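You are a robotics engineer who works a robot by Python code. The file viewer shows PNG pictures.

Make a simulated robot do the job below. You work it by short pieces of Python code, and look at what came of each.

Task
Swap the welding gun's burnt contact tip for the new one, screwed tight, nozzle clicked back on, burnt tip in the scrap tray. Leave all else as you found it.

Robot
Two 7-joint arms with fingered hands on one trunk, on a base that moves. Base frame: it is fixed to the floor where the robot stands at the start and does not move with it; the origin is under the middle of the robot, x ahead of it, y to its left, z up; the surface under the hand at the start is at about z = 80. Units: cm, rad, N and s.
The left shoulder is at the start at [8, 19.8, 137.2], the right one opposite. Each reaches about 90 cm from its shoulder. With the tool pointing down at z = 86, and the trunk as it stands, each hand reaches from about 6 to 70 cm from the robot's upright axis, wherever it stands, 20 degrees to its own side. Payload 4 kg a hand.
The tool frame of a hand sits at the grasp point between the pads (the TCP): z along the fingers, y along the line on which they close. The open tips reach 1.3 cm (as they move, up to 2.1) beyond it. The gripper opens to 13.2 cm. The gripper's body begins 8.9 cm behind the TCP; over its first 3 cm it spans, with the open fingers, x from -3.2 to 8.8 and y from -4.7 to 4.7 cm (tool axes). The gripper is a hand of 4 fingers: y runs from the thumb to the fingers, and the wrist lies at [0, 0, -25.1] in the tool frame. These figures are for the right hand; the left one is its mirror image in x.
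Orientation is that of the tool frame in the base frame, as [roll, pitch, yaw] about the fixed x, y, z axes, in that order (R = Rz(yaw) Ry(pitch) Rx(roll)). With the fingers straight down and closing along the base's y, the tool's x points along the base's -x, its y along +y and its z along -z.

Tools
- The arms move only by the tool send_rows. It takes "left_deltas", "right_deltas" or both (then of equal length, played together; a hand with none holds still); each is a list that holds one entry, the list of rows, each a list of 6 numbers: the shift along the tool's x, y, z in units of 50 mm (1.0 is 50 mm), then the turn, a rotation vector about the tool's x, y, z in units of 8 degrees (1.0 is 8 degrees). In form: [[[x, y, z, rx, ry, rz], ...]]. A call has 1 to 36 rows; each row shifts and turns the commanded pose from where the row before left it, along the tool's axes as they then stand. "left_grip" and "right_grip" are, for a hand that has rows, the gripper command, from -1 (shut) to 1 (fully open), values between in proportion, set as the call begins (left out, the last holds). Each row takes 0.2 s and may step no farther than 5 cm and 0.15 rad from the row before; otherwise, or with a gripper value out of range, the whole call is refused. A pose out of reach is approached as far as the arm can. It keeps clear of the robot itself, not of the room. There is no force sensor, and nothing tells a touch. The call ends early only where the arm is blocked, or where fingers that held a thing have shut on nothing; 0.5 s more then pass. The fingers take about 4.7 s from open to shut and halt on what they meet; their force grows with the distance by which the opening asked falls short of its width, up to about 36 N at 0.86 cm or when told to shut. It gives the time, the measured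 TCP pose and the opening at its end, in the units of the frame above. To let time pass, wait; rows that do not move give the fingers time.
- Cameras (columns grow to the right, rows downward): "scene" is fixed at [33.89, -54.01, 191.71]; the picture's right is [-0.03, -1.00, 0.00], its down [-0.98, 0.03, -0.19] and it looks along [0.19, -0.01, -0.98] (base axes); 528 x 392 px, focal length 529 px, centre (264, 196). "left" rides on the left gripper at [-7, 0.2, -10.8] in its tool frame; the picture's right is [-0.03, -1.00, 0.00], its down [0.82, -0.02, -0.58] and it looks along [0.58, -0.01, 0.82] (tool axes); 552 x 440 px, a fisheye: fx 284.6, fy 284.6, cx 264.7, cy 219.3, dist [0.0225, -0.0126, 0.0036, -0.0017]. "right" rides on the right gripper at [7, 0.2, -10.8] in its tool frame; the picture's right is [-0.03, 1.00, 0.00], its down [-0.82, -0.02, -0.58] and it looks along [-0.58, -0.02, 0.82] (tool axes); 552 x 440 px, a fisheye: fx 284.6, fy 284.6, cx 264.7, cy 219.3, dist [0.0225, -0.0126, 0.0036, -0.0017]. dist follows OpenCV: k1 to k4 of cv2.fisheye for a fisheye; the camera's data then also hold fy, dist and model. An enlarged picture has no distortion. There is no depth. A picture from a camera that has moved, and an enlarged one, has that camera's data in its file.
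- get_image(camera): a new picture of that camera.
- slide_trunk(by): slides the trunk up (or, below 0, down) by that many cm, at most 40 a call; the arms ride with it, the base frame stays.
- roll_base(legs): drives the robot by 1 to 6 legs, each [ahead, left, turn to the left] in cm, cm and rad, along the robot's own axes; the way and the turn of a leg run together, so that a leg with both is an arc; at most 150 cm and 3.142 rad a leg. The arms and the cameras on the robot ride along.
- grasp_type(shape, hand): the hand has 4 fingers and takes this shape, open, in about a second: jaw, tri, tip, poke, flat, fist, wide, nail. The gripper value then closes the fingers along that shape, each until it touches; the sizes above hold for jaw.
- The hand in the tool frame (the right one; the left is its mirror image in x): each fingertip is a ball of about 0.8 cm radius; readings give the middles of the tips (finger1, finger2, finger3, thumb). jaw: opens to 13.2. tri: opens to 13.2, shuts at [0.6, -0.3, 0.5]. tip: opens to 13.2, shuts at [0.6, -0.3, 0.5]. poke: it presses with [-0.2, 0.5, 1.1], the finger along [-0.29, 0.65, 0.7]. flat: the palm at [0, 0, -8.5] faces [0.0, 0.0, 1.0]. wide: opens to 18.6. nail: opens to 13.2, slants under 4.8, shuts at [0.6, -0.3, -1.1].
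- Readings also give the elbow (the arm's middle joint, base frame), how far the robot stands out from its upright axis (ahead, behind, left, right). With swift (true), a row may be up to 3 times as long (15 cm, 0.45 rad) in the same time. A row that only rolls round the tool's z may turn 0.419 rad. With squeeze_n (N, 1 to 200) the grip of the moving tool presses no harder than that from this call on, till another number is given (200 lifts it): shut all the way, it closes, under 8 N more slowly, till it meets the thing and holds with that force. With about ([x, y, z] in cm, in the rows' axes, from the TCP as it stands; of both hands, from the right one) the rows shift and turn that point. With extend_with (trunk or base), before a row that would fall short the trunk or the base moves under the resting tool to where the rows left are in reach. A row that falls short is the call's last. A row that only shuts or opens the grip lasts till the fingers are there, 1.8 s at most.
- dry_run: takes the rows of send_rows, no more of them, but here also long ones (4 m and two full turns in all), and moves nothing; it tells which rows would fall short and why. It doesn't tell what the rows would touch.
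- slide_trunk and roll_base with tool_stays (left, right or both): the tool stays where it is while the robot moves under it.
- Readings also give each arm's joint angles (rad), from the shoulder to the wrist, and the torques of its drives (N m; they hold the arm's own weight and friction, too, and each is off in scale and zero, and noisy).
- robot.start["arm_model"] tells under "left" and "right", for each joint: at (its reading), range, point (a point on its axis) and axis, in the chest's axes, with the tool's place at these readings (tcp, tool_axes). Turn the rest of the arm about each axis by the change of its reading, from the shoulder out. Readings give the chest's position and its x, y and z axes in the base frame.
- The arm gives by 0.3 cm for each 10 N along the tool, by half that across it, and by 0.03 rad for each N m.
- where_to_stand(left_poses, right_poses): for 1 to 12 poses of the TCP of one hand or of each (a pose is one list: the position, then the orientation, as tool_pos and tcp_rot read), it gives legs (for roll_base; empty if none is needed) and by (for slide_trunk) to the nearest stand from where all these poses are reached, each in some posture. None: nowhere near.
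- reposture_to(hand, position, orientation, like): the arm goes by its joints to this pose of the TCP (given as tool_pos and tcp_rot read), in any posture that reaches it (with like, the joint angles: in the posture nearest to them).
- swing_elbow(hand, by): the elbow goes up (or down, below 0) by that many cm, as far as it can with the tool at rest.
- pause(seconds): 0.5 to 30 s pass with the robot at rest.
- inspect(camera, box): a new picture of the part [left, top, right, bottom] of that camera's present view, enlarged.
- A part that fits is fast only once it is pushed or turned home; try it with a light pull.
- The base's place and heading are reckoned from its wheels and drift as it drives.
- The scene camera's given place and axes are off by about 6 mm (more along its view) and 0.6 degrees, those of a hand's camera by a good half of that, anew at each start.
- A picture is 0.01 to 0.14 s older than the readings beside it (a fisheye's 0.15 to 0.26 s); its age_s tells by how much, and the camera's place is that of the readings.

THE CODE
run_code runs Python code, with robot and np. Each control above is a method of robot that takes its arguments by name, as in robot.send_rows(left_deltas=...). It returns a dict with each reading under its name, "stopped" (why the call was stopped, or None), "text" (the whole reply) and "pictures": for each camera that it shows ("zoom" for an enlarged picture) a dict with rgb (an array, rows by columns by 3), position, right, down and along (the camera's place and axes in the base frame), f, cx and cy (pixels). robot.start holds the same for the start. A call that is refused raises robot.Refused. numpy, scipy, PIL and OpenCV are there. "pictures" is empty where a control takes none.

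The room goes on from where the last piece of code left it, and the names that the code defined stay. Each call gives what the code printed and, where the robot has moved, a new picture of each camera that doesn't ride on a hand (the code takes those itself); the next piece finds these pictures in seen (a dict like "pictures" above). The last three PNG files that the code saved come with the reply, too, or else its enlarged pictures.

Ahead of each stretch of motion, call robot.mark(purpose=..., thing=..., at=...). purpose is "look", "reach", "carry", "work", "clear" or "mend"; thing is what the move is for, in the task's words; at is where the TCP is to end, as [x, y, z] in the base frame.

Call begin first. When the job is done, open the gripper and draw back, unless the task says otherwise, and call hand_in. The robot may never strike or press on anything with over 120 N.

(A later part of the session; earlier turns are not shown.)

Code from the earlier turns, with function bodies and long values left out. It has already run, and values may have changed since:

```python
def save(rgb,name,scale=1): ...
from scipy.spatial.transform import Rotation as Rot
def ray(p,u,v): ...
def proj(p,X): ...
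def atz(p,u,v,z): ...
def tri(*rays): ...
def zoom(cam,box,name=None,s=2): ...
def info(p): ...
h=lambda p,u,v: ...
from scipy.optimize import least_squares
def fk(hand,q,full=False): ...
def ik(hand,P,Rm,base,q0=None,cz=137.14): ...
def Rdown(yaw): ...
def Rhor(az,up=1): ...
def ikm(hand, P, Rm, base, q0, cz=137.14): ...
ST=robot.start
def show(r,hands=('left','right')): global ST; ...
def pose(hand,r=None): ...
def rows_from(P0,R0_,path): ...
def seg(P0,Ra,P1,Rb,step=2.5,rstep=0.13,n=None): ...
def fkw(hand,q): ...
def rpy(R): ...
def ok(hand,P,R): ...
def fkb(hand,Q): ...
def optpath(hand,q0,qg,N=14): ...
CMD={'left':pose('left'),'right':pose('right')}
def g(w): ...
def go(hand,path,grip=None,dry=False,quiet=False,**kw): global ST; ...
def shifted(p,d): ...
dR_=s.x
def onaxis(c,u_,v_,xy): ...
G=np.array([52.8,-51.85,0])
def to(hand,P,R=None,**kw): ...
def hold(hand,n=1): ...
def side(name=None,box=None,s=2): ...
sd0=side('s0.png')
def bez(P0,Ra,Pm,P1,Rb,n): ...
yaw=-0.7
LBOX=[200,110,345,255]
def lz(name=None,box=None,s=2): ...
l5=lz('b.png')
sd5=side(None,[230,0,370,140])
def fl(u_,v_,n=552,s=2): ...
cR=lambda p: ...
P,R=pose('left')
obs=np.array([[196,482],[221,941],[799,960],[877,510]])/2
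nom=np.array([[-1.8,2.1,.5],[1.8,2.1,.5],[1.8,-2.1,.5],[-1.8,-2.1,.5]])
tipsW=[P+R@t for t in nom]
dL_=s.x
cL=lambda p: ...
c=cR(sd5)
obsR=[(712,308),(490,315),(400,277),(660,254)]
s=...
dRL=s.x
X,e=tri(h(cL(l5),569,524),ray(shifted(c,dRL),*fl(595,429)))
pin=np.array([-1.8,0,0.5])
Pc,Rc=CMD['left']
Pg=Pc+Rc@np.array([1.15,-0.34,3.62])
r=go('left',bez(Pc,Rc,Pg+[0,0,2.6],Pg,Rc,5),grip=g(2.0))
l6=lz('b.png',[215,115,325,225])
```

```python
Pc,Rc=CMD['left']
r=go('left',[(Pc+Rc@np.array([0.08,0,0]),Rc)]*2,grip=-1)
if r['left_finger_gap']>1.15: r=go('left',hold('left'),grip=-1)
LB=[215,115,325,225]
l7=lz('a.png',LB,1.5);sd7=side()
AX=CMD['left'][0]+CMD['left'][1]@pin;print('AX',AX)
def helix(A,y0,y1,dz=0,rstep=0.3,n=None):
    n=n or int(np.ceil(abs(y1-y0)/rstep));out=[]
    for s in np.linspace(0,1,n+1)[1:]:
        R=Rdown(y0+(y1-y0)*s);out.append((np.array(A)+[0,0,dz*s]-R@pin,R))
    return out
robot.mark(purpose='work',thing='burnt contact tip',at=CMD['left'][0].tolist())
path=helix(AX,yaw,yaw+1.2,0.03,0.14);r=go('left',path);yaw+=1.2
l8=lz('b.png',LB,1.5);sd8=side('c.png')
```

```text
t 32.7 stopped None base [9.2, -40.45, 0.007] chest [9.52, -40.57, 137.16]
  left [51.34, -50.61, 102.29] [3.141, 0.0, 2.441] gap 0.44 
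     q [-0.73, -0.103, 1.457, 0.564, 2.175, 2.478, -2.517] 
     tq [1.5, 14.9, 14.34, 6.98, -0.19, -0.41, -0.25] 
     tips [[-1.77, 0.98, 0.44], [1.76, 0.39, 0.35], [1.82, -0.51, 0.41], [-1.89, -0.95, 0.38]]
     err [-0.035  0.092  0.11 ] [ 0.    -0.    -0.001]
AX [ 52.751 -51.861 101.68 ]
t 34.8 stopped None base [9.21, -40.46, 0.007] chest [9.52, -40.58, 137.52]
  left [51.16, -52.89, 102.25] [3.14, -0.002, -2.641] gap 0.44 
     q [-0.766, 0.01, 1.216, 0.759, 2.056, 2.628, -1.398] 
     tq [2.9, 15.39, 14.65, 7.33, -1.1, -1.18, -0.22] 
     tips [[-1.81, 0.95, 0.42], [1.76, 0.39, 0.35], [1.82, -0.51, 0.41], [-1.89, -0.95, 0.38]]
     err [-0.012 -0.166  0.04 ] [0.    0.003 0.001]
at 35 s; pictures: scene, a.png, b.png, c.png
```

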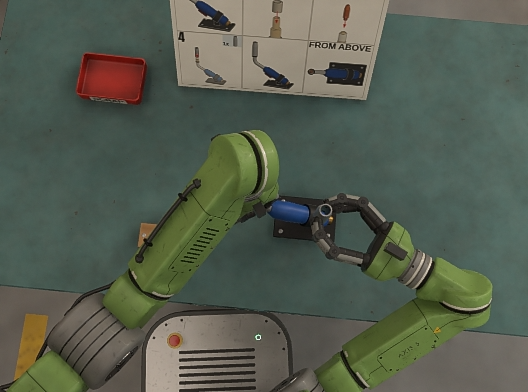

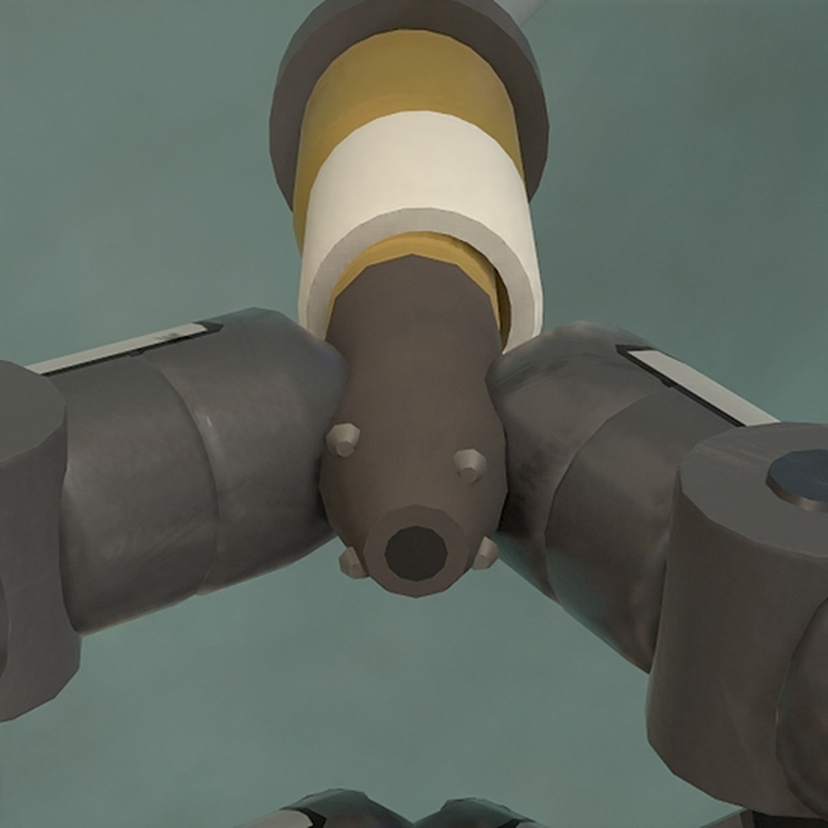

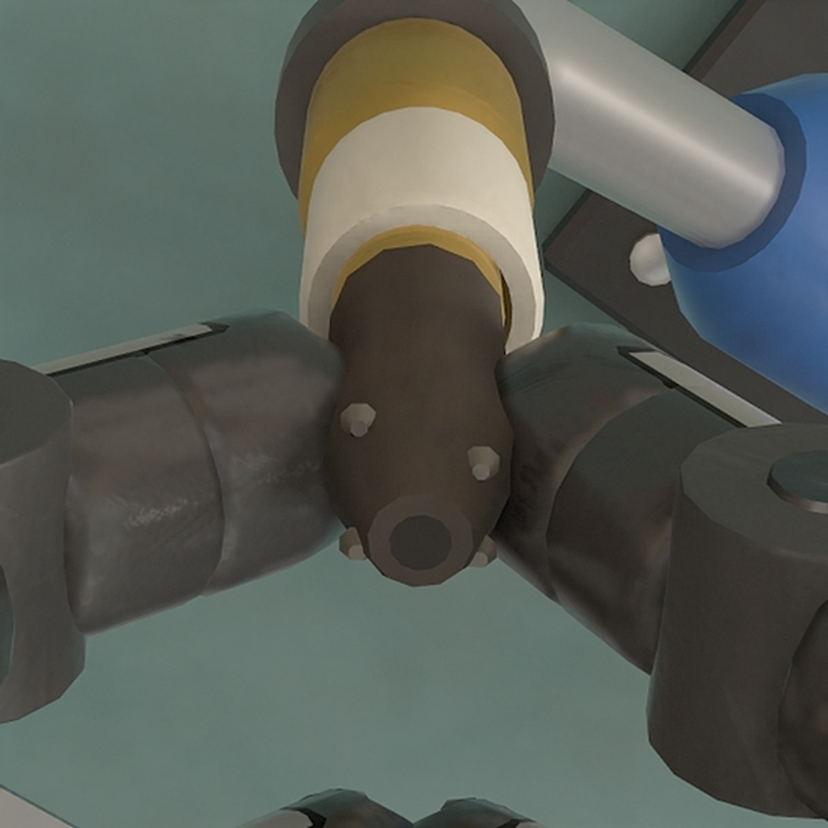

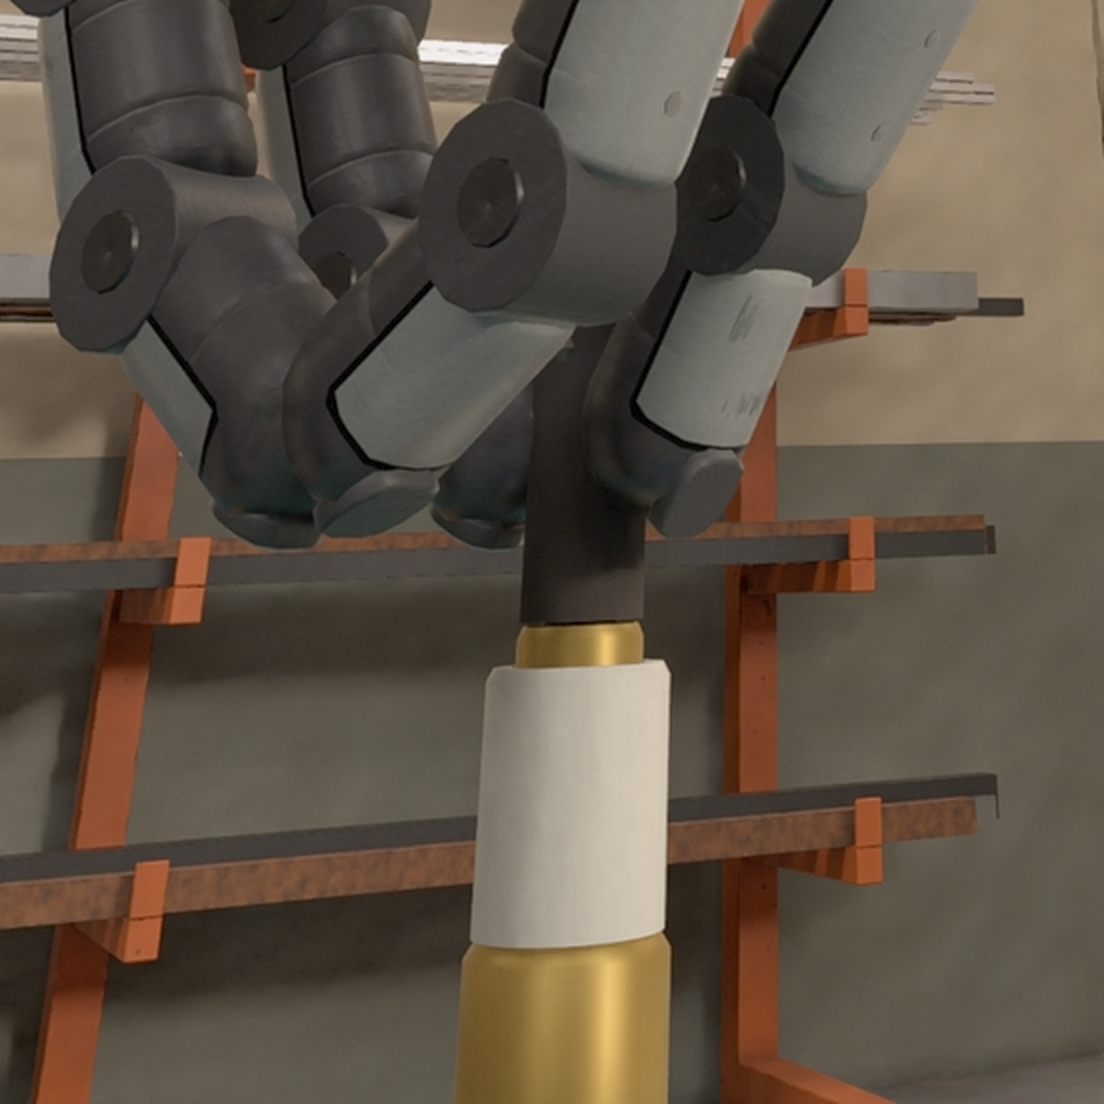

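```python
def force(hand='left',base=(0.2,-0.1)):
    q=np.array(ST[hand+'_joint angles']);tq=np.array(ST[hand+'_joint torques']);p0,_=fkw(hand,q)
    J=np.array([(fkw(hand,q+1e-4*np.eye(7)[i])[0]-p0)/1e-4/100 for i in range(7)])
    return np.linalg.solve(J[4:6,:2],tq[4:6]-base)   # force the hand puts on the thing (N, base x y)
print('F',force())
def twist(dy,dz=0.0,A=None,rstep=0.3,grip=None,quiet=False,**kw):
    """turn the left hand about the pinch axis by dy (anticlockwise from above), rising dz; A: axis xy to settle on"""
    global ST,yaw
    Pc,Rc=CMD['left'];A0=Pc+Rc@pin;A1=A0.copy()
    if A is not None:A1[:2]=A[:2]
    sg=np.sign(dy);k=np.radians(8)
    def build(mode):
        rows=[];rem=abs(dy)
        if A is not None:
            a=min(0.14,rem);d=Rc.T@(A1-A0)/5;rows.append([d[0],d[1],0,0,0,-sg*a/k]);rem-=a
        if mode==0 or dz==0:
            n=max(1,int(np.ceil(rem/rstep)));rows+=[[0,0,-dz/5/n,0,0,-sg*rem/n/k]]*n
        else:
            m=max(1,int(round(abs(dz)/0.08)));a=min(0.14,rem/m);seg_=rem/m-a;n=int(np.ceil(seg_/rstep))
            for i in range(m):
                pure=[[0,0,0,0,0,-sg*seg_/max(n,1)/k]]
                rows+=pure*(n//2)+[[0,0,-dz/5/m,0,0,-sg*a/k]]+pure*(n-n//2)
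        return [[float(v) for v in r_] for r_ in rows]
    a=dict(about=[float(v) for v in pin],**kw)
    if grip is not None:a['left_grip']=grip
    try: r=robot.send_rows(left_deltas=[build(0)],**a)
    except robot.Refused as e:
        print('refused:',e);r=robot.send_rows(left_deltas=[build(1)],**a)
    yaw+=dy;R=Rdown(yaw);CMD['left']=(A1+[0,0,dz]-R@pin,R);ST=r
    P,Rm=pose('left')
    if not quiet: show(r,('left',))
    print('   yaw',round(yaw,2),'err',P-CMD['left'][0],Rot.from_matrix(Rm@R.T).as_rotvec(),'F',force(),'tq7',r['left_joint torques'][6],[l[-16:] for l in r['text'].split('\n') if 'allow' in l],r['stopped'])
    return r
pin=np.array([-1.92,-0.03,0.5]);AX=np.array([52.80,-51.865,101.68])
r=twist(4.2,0.13,A=AX)
l9=lz('b.png',LB,1.5);sd9=side('c.png')
```

```text
F [3.823 4.165]
refused: row 2 steps farther than a row can; nothing moved
Traceback (most recent call last):
  File "code29", line 35, in <module>
    r=twist(4.2,0.13,A=AX)
  File "code29", line 28, in twist
    print('refused:',e);r=robot.send_rows(left_deltas=[build(1)],**a)
                          ~~~~~~~~~~~~~~~^^^^^^^^^^^^^^^^^^^^^^^^^^^^
Refused: row 2 steps farther than a row can; nothing moved
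at 35 s; pictures: scene
```

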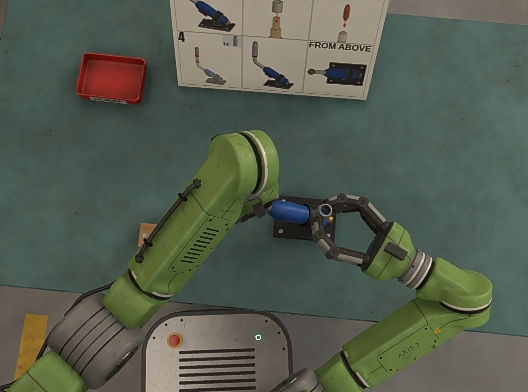

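```python
def twist(dy,dz=0.0,A=None,rstep=0.147,grip=None,quiet=False,**kw):
    global yaw
    Pc,Rc=CMD['left'];A0=Pc+Rc@pin;A1=A0.copy()
    if A is not None:A1[:2]=A[:2]
    n=int(np.ceil(abs(dy)/rstep));path=[]
    for i in range(1,n+1):
        s=i/n;R=Rdown(yaw+dy*s);path.append((A0+(A1-A0)*min(1,i/min(n,4))+[0,0,dz*s]-R@pin,R))
    if rstep>0.15: kw['swift']=True
    r=go('left',path,grip=grip,quiet=quiet,**kw)
    P,Rm=pose('left')
    if r['stopped']:
        ym=np.arctan2(-Rm[1,0],-Rm[0,0]);yaw=ym+2*np.pi*np.round((r['left_joint angles'][6]+1.9-ym)/2/np.pi)
    else: yaw+=dy
    print('   yaw',round(yaw,2),'axis',P+Rm@pin,'F',force(),'tq7',r['left_joint torques'][6],[l[-16:] for l in r['text'].split('\n') if 'allow' in l],r['stopped'])
    return r
r=twist(4.2,0.13,A=AX)
l9=lz('b.png',LB,1.5);sd9=side('c.png')
```

```text
t 41.1 stopped None base [9.21, -40.45, 0.007] chest [9.49, -40.41, 137.23]
  left [52.78, -49.86, 102.35] [3.138, 0.007, 1.56] gap 0.44 
     q [-0.693, -0.007, 1.196, 0.831, 2.0, 2.697, 2.672] 
     tq [1.1, 13.67, 12.37, 5.53, 0.38, 0.0, -0.33] 
     tips [[-1.8, 1.01, 0.52], [1.78, 0.3, 0.5], [1.81, -0.63, 0.42], [-1.89, -0.95, 0.38]]
     err [-0.074  0.086  0.01 ] [-0.007 -0.004  0.002]
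   yaw 4.7 axis [ 52.731 -51.783 101.863] F [-0.009 -1.017] tq7 -0.33 [' [5.934, -0.349]'] None
at 41 s; pictures: scene, b.png, c.png
```

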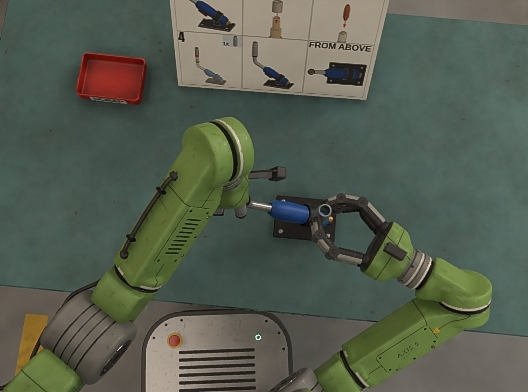

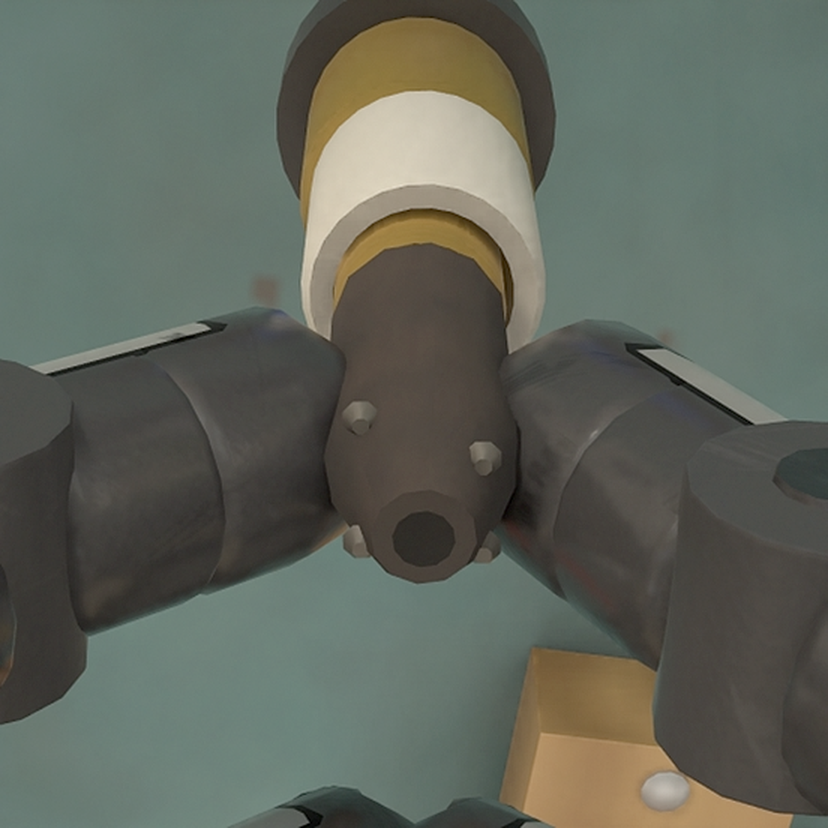

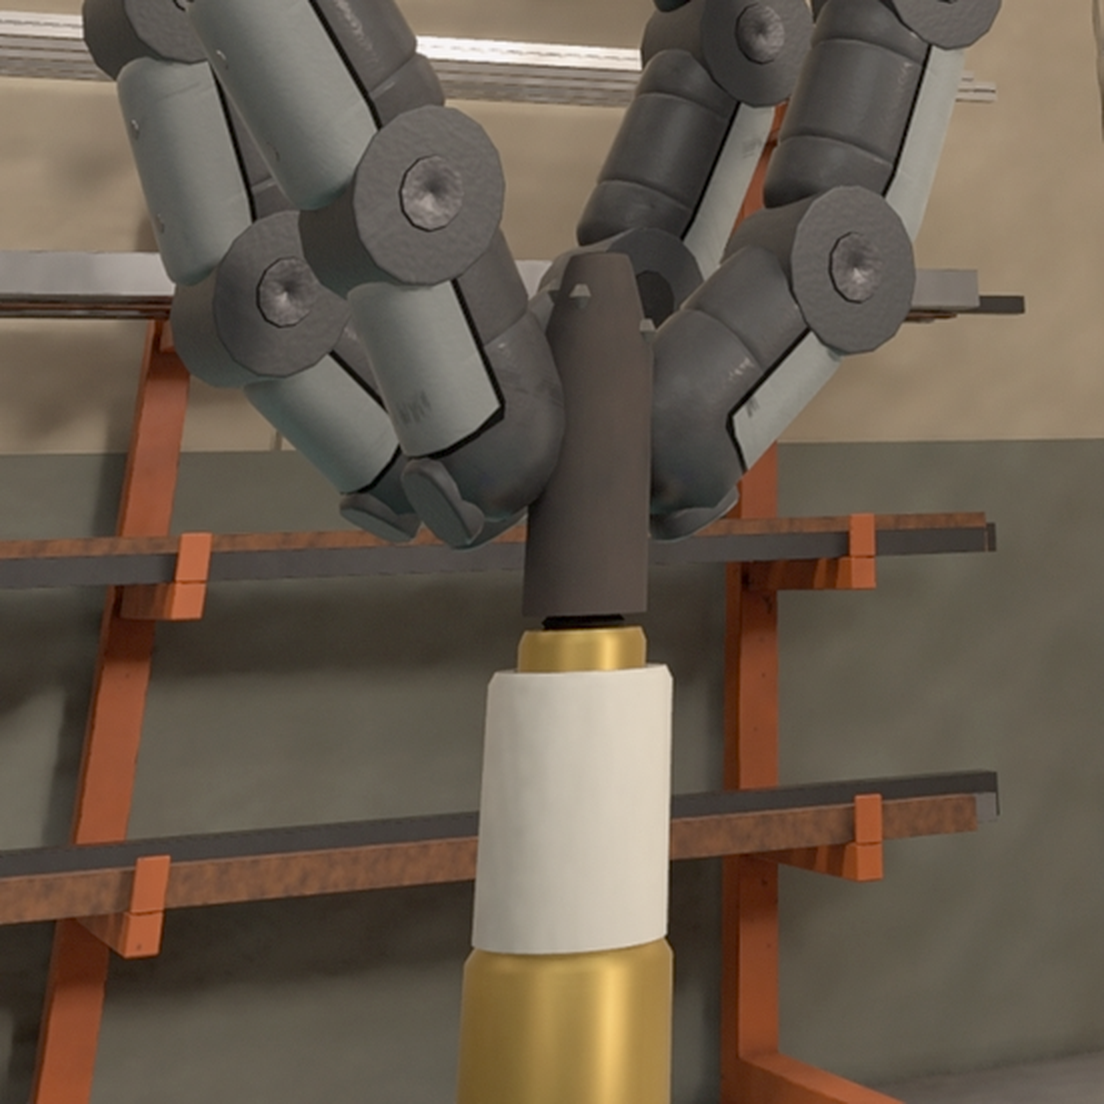

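```python
def gapzoom(name=None):
    p=zoom('right',[283,20,316,53]);
    if name: save(np.clip((p['rgb'][::-1,::-1]/255.)**0.7*255,0,255),name,1.5)
    return p
def tile(ps,name,flips,s=1.0):
    ims=[np.clip((p['rgb']/255.)**0.7*255,0,255) for p in ps]
    ims=[im[::-1,::-1] if f else im for im,f in zip(ims,flips)]
    save(np.hstack(ims),name,s)
gz1=gapzoom()
robot.mark(purpose='work',thing='burnt contact tip',at=CMD['left'][0].tolist())
r=go('left',hold('left'),grip=g(2.3))
la=lz(None,LB)
pin=np.array([-1.82,-0.02,0.5]);AX=np.array([52.80,-51.865,101.68])
r=twist(-5.3,-0.08,A=AX,rstep=0.28)
lb=lz(None,LB);sb=side()
tile([la,lb,sb],'a.png',[0,0,1])
```

```text
t 42.6 stopped None base [9.21, -40.45, 0.007] chest [9.52, -40.46, 137.23]
  left [52.81, -49.89, 102.31] [3.14, 0.004, 1.558] gap 2.47 
     q [-0.693, -0.007, 1.196, 0.829, 2.0, 2.695, 2.669] 
     tq [1.16, 13.85, 12.82, 5.92, 0.23, -0.06, -0.3] 
     tips [[-1.79, 1.91, 0.51], [1.74, 1.94, 0.49], [1.82, -1.91, 0.54], [-1.84, -1.91, 0.51]]
     err [-0.044  0.056 -0.03 ] [-0.004 -0.002 -0.   ]
t 46.9 stopped None base [9.21, -40.45, 0.007] chest [9.61, -40.48, 137.11]
  left [51.39, -50.69, 102.37] [-3.141, -0.002, 2.54] gap 2.47 
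     q [-0.731, -0.106, 1.511, 0.494, 2.203, 2.44, -2.388] 
     tq [0.63, 13.26, 13.24, 5.82, 0.15, 0.02, -0.25] 
     tips [[-1.79, 1.91, 0.51], [1.74, 1.94, 0.49], [1.82, -1.91, 0.54], [-1.84, -1.91, 0.51]]
     err [0.081 0.131 0.11 ] [ 0.001  0.002 -0.002]
   yaw -0.6 axis [ 52.878 -51.736 101.866] F [-0.777  0.966] tq7 -0.25 [': [0.698, -5.76]'] None
at 47 s; pictures: scene, a.png
```

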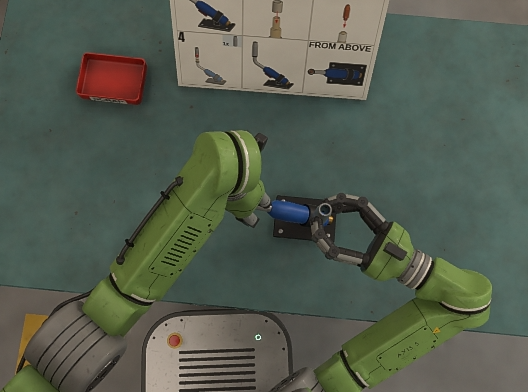

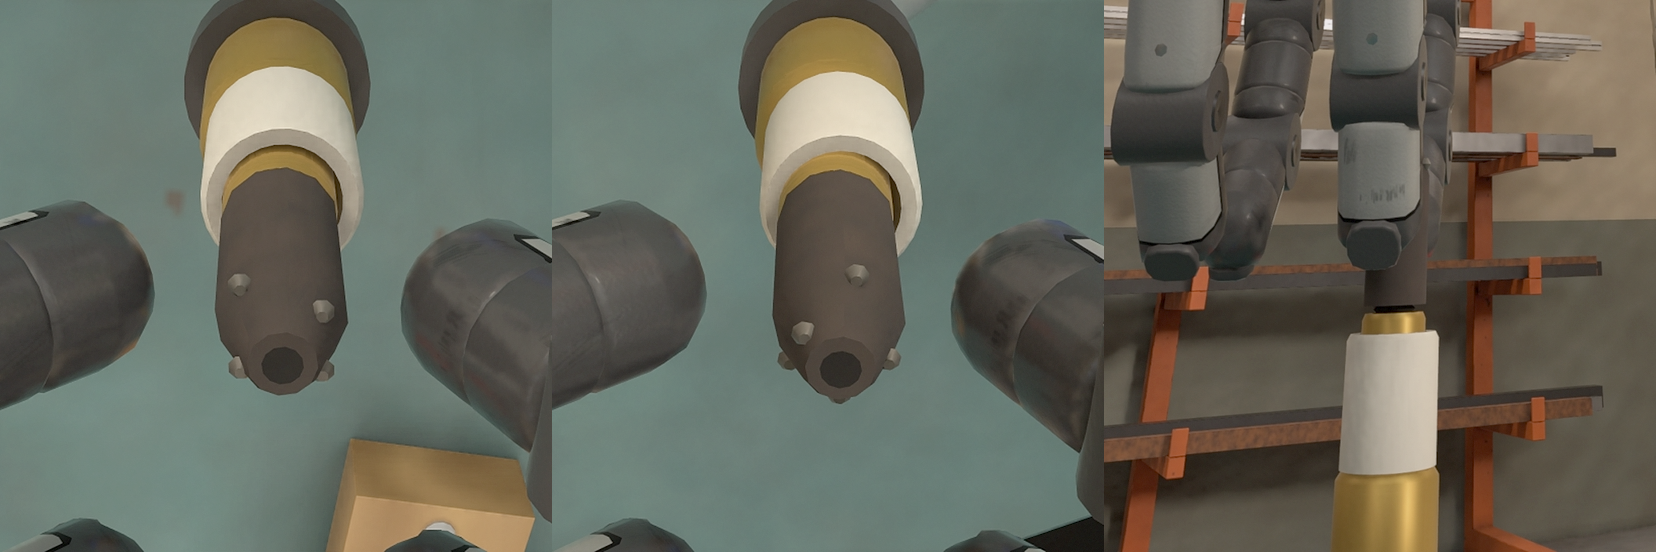

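```python
r=go('left',hold('left'),grip=-1,quiet=True);print(r['left_finger_gap'])
la=lz(None,LB)
pin=np.array([-1.88,-0.03,0.5])
r=twist(5.35,0.25,A=AX,rstep=0.149)
lb=lz(None,LB);gz2=gapzoom()
tile([la,lb],'a.png',[0,0]);tile([gz1,gz2],'b.png',[1,1],1.5);print(info(gz2))
```

```text
0.67
t 56.8 stopped None base [9.21, -40.45, 0.007] chest [9.54, -40.51, 137.31]
  left [52.75, -49.9, 102.4] [-3.14, -0.002, 1.609] gap 0.63 
     q [-0.696, -0.012, 1.215, 0.812, 1.986, 2.705, 2.712] 
     tq [1.14, 15.57, 15.76, 7.1, 0.26, 0.3, -0.35] 
     tips [[-1.87, 0.96, 0.46], [1.77, 0.26, 0.41], [1.77, -0.56, 0.48], [-1.88, -1.11, 0.44]]
     err [-0.009  0.085 -0.11 ] [0.002 0.002 0.001]
   yaw 4.75 axis [ 52.791 -51.779 101.896] F [-3.215  2.294] tq7 -0.35 [' [5.934, -0.349]'] None
{'position': array([ 41.61, -73.95, 100.45]), 'right': array([-0.84 ,  0.543,  0.024]), 'down': array([-0.297, -0.496,  0.816]), 'along': array([0.455, 0.678, 0.578]), 'f': 2059.2, 'cx': -22.5, 'cy': 1821.9, 'age_s': 0.163}
at 57 s; pictures: scene, a.png, b.png
```

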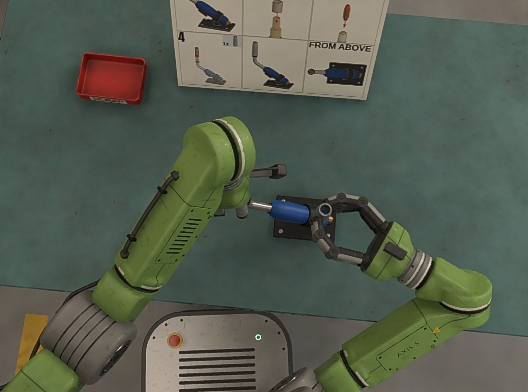

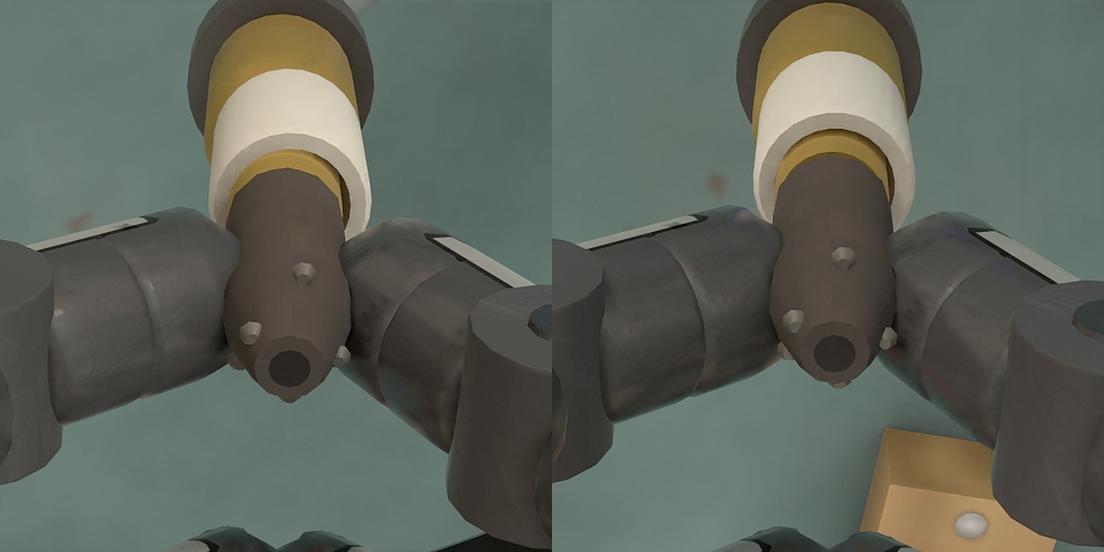

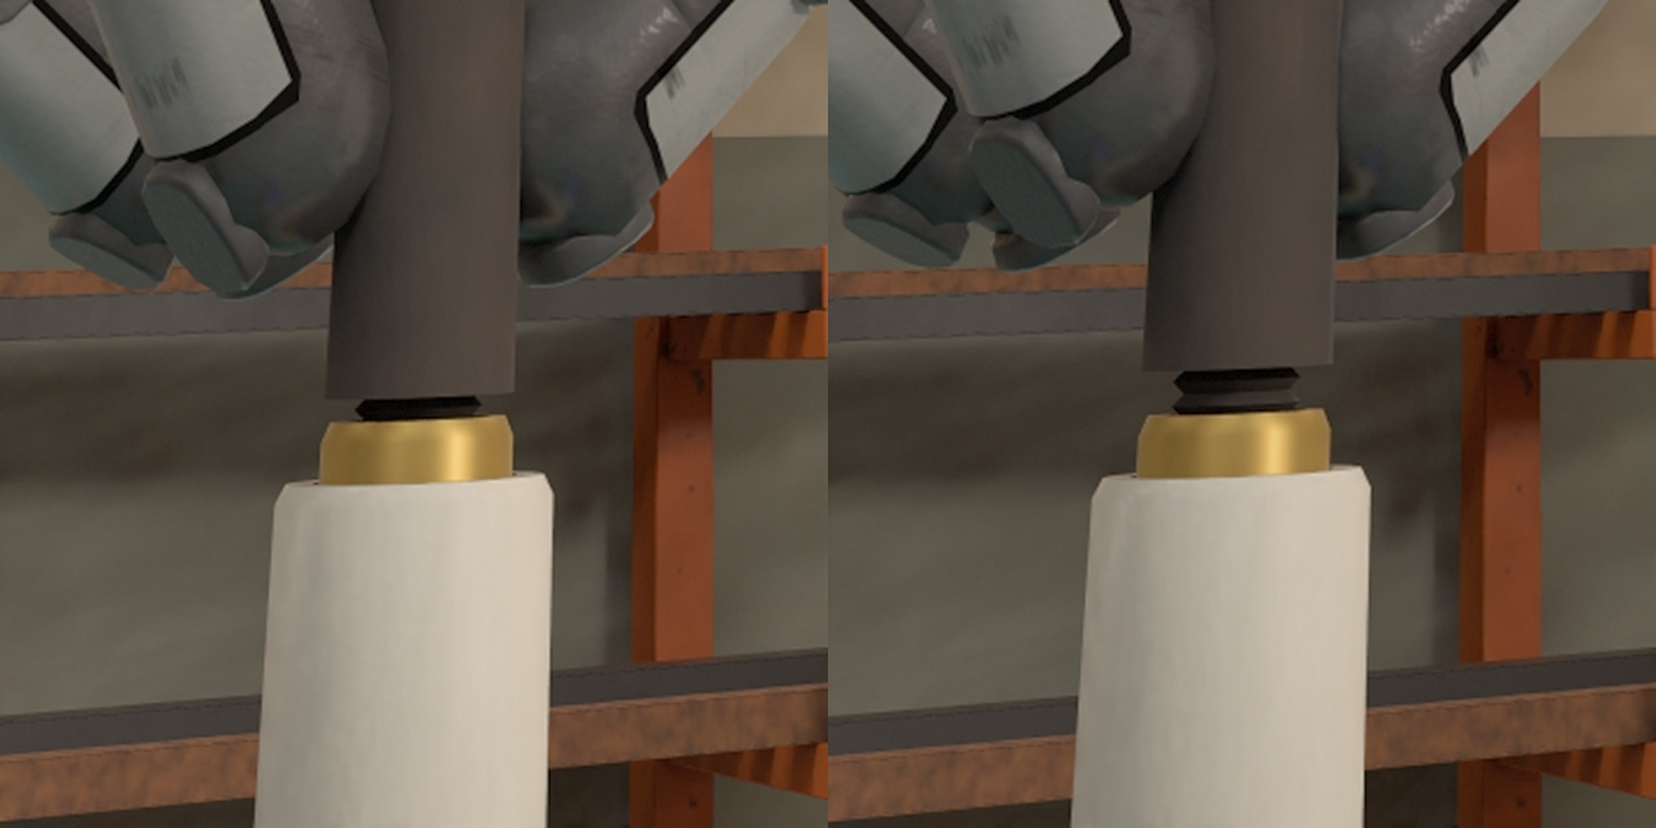

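```python
def unscrew(back=5.35):
    global pin
    r=go('left',hold('left'),grip=g(2.2),quiet=True)
    pin=np.array([-1.76,0.04,0.5])
    r=twist(-back,-0.16,A=AX,rstep=0.28,quiet=True);l0=lz(None,LB)
    r=go('left',hold('left'),grip=-1,quiet=True);print(r['left_finger_gap']);la=lz(None,LB)
    pin=np.array([-1.82,-0.03,0.5])
    r=twist(5.35,0.26,A=AX,rstep=0.149)
    lb=lz(None,LB);tile([l0,la,lb],'a.png',[0,0,0])
unscrew();gz3=gapzoom();tile([gz2,gz3],'b.png',[1,1],1.5)
```

```text
yaw -0.6 axis [ 52.703 -51.801 101.885] F [ 0.332 -0.462] tq7 -0.33 [': [0.698, -5.76]'] None
0.62
t 72.4 stopped None base [9.2, -40.45, 0.007] chest [9.64, -40.46, 137.18]
  left [52.83, -49.73, 102.51] [3.136, -0.005, 1.602] gap 0.62 
     q [-0.702, -0.002, 1.183, 0.852, 1.936, 2.754, 2.663] 
     tq [-0.75, 16.09, 15.65, 7.13, 1.18, 0.9, -0.34] 
     tips [[-1.69, 1.06, 0.54], [1.81, 0.4, 0.4], [1.77, -0.55, 0.26], [-1.9, -1.01, 0.43]]
     err [ 0.068  0.315 -0.1  ] [ 0.005 -0.005 -0.006]
   yaw 4.75 axis [ 52.86  -51.547 102.001] F [-3.918 -2.41 ] tq7 -0.34 [' [5.934, -0.349]'] None
at 72 s; pictures: scene, a.png, b.png
```

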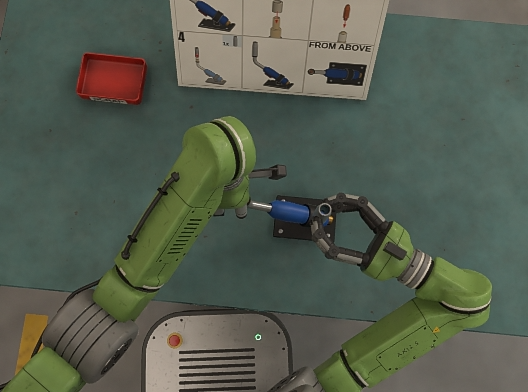

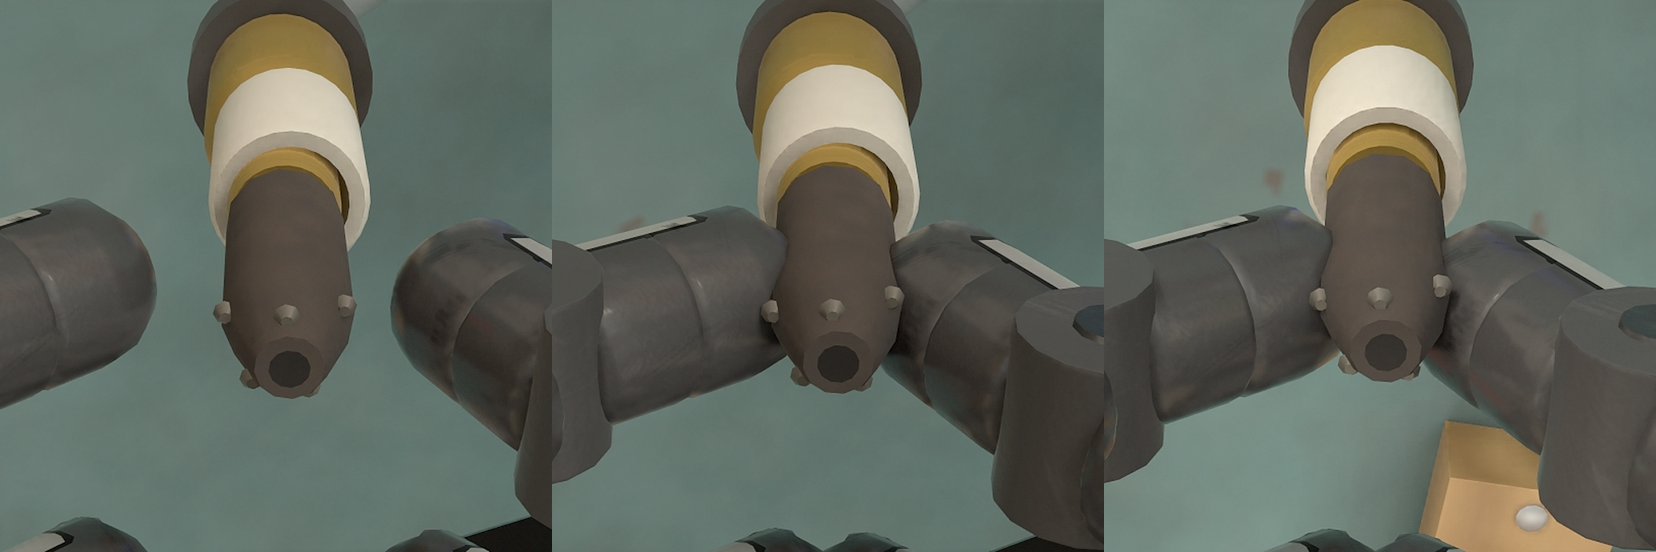

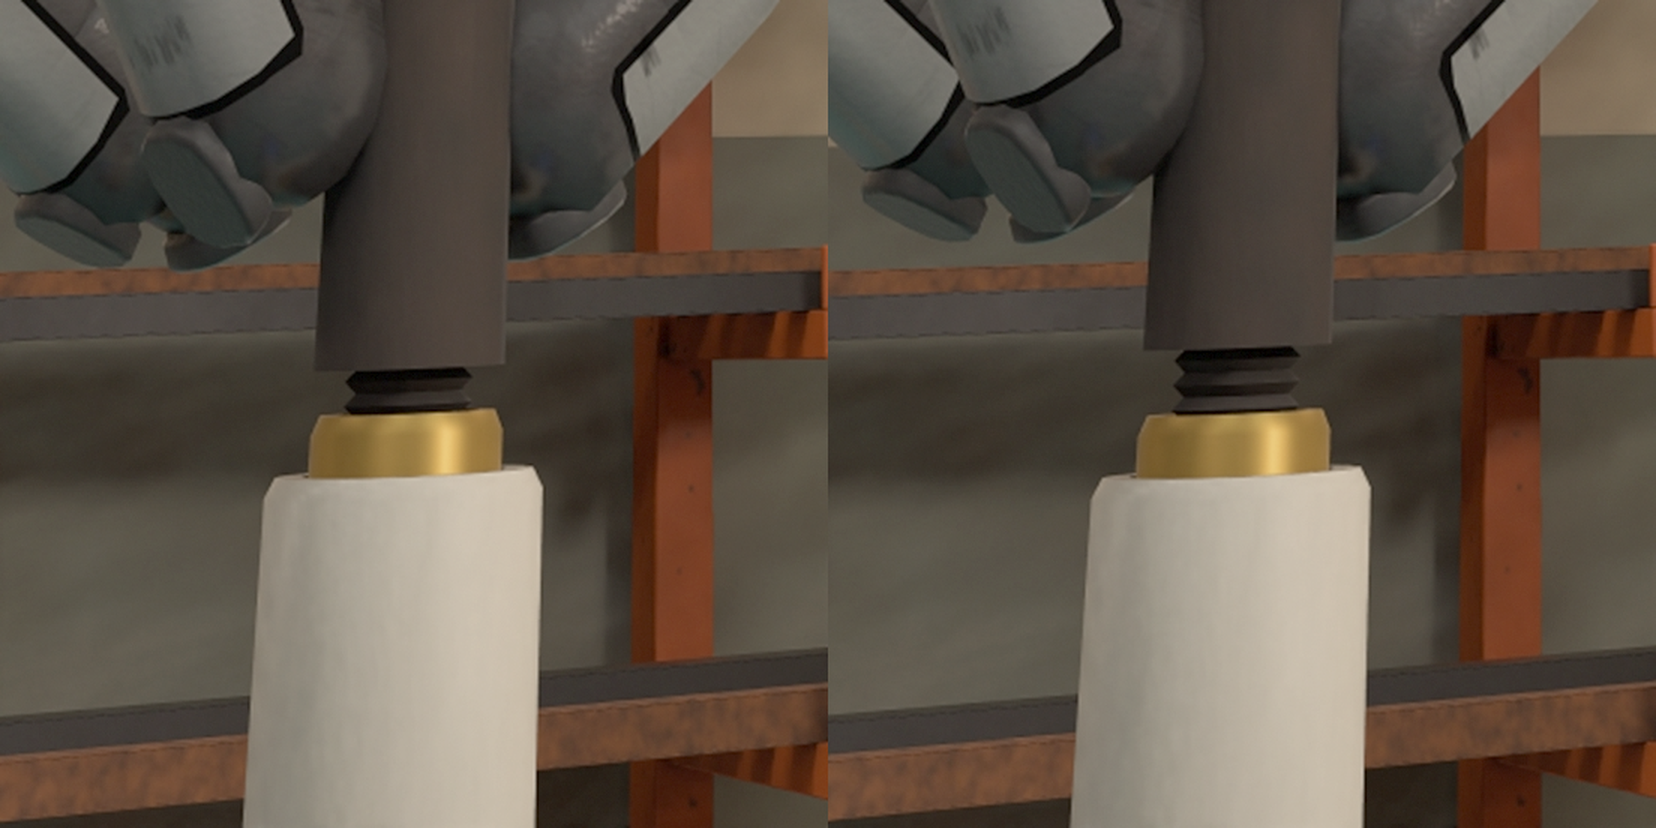

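```python
def unscrew(back=5.35,fwd=5.35):
    global pin
    r=go('left',hold('left'),grip=g(2.2),quiet=True)
    pin=np.array([-1.67,0.11,0.5])
    r=twist(-back,-0.18,A=AX,rstep=0.28,quiet=True);l0=lz(None,LB)
    r=go('left',hold('left'),grip=-1,quiet=True);print(r['left_finger_gap']);la=lz(None,LB)
    pin=np.array([-1.8,-0.02,0.5])
    r=twist(fwd,0.28,A=AX,rstep=0.149)
    lb=lz(None,LB);tile([l0,la,lb],'a.png',[0,0,0]);return l0,la,lb
ls4=unscrew();gz4=gapzoom();tile([gz3,gz4],'b.png',[1,1],1.5)
```

```text
yaw -0.6 axis [ 52.583 -51.574 102.098] F [-0.533  0.923] tq7 -0.31 [': [0.698, -5.76]'] None
0.58
t 87.7 stopped None base [9.2, -40.45, 0.007] chest [9.58, -40.58, 137.38]
  left [52.69, -49.86, 102.76] [3.14, -0.005, 1.597] gap 0.56 
     q [-0.702, -0.007, 1.199, 0.834, 1.957, 2.733, 2.681] 
     tq [1.4, 17.13, 15.52, 8.08, 0.47, 0.16, -0.3] 
     tips [[-1.77, 1.12, 0.38], [1.73, 0.29, 0.44], [1.8, -0.54, 0.39], [-1.81, -0.85, 0.42]]
     err [-0.062  0.206  0.05 ] [ 0.005 -0.001 -0.011]
   yaw 4.75 axis [ 52.718 -51.657 102.251] F [-0.944 -0.77 ] tq7 -0.3 [' [5.934, -0.349]'] None
at 88 s; pictures: scene, a.png, b.png
```

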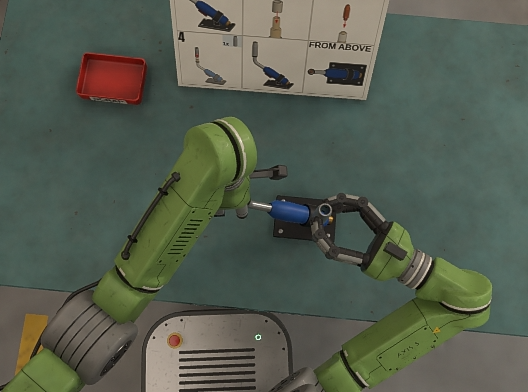

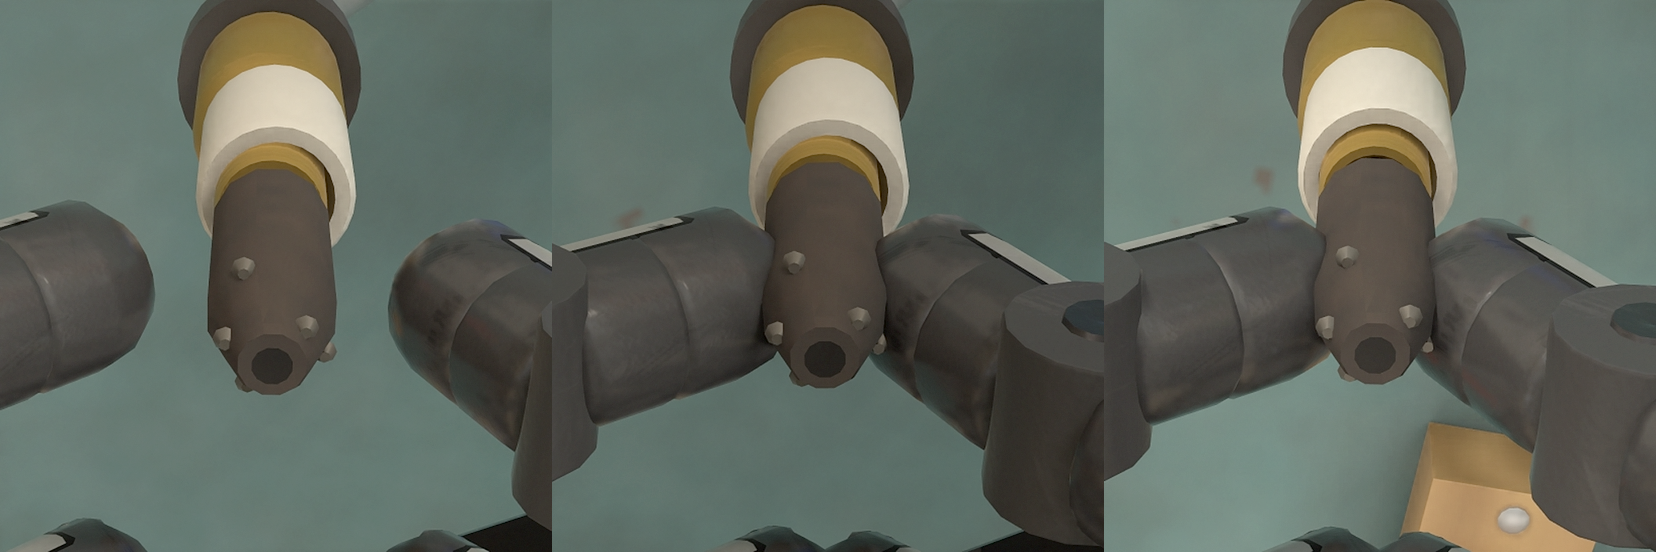

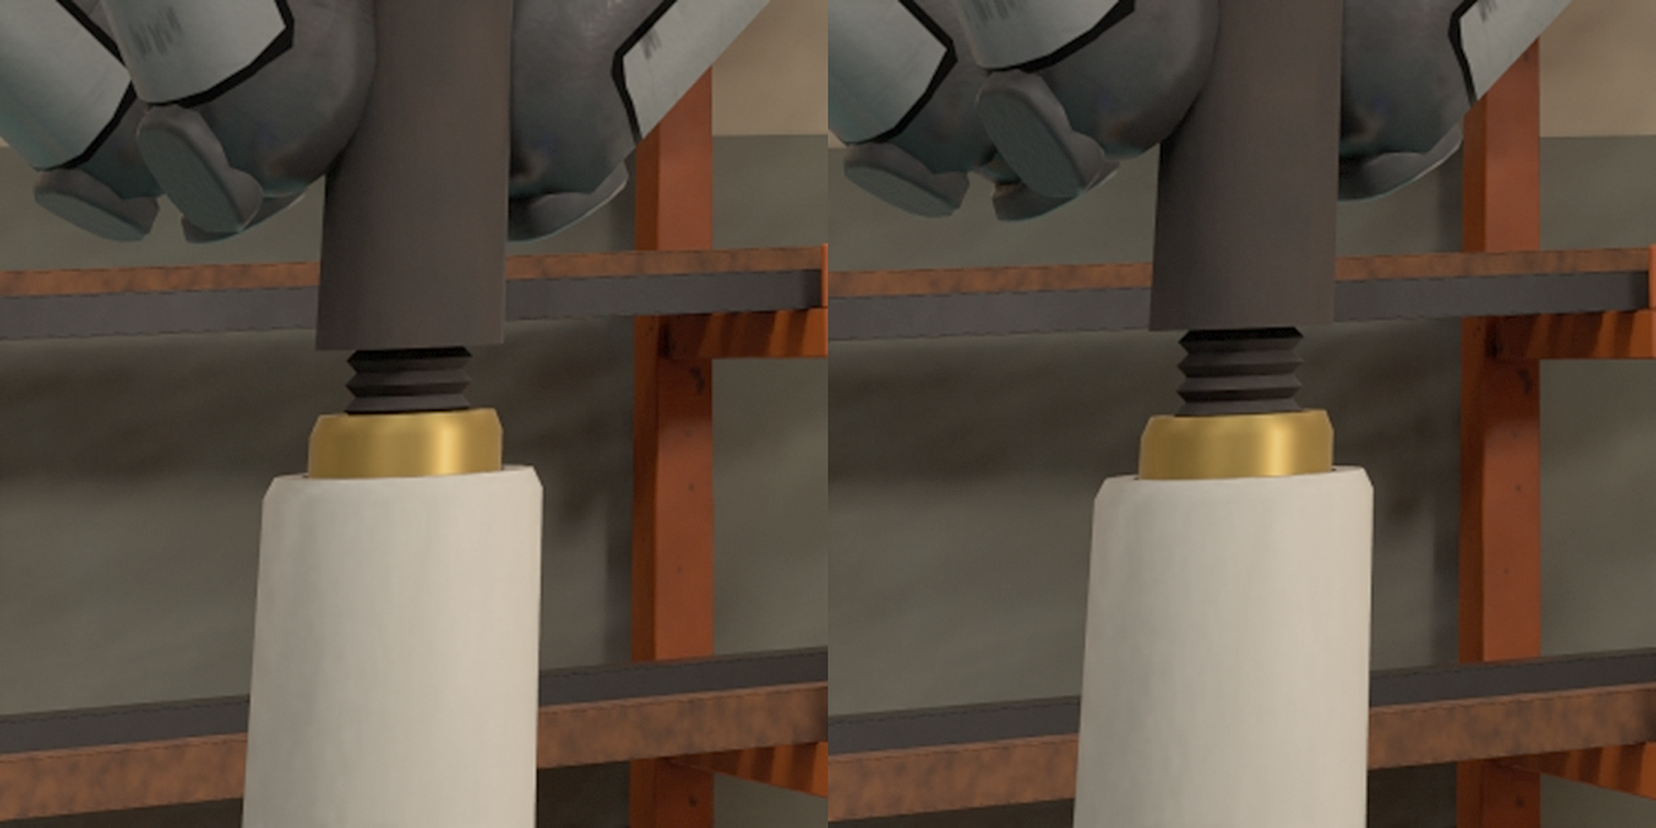

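```python
ls5=unscrew();gz5=gapzoom();tile([gz4,gz5],'b.png',[1,1],1.5)
```

```text
yaw -0.6 axis [ 52.837 -51.561 102.185] F [-0.46   0.744] tq7 -0.3 [': [0.698, -5.76]'] None
0.52
t 103.7 stopped None base [9.21, -40.45, 0.007] chest [9.45, -40.44, 137.27]
  left [52.61, -49.73, 103.04] [-3.139, 0.002, 1.596] gap 0.51 
     q [-0.696, -0.019, 1.258, 0.784, 1.969, 2.728, 2.681] 
     tq [1.28, 13.3, 12.75, 6.23, 0.31, -0.16, -0.33] 
     tips [[-1.75, 0.85, 0.47], [1.79, 0.56, 0.32], [1.73, -0.49, 0.43], [-1.92, -1.18, 0.5]]
     err [-0.142  0.336  0.23 ] [-0.002  0.003 -0.012]
   yaw 4.75 axis [ 52.634 -51.531 102.544] F [ 1.139 -1.566] tq7 -0.33 [' [5.934, -0.349]'] None
at 104 s; pictures: scene, a.png, b.png
```

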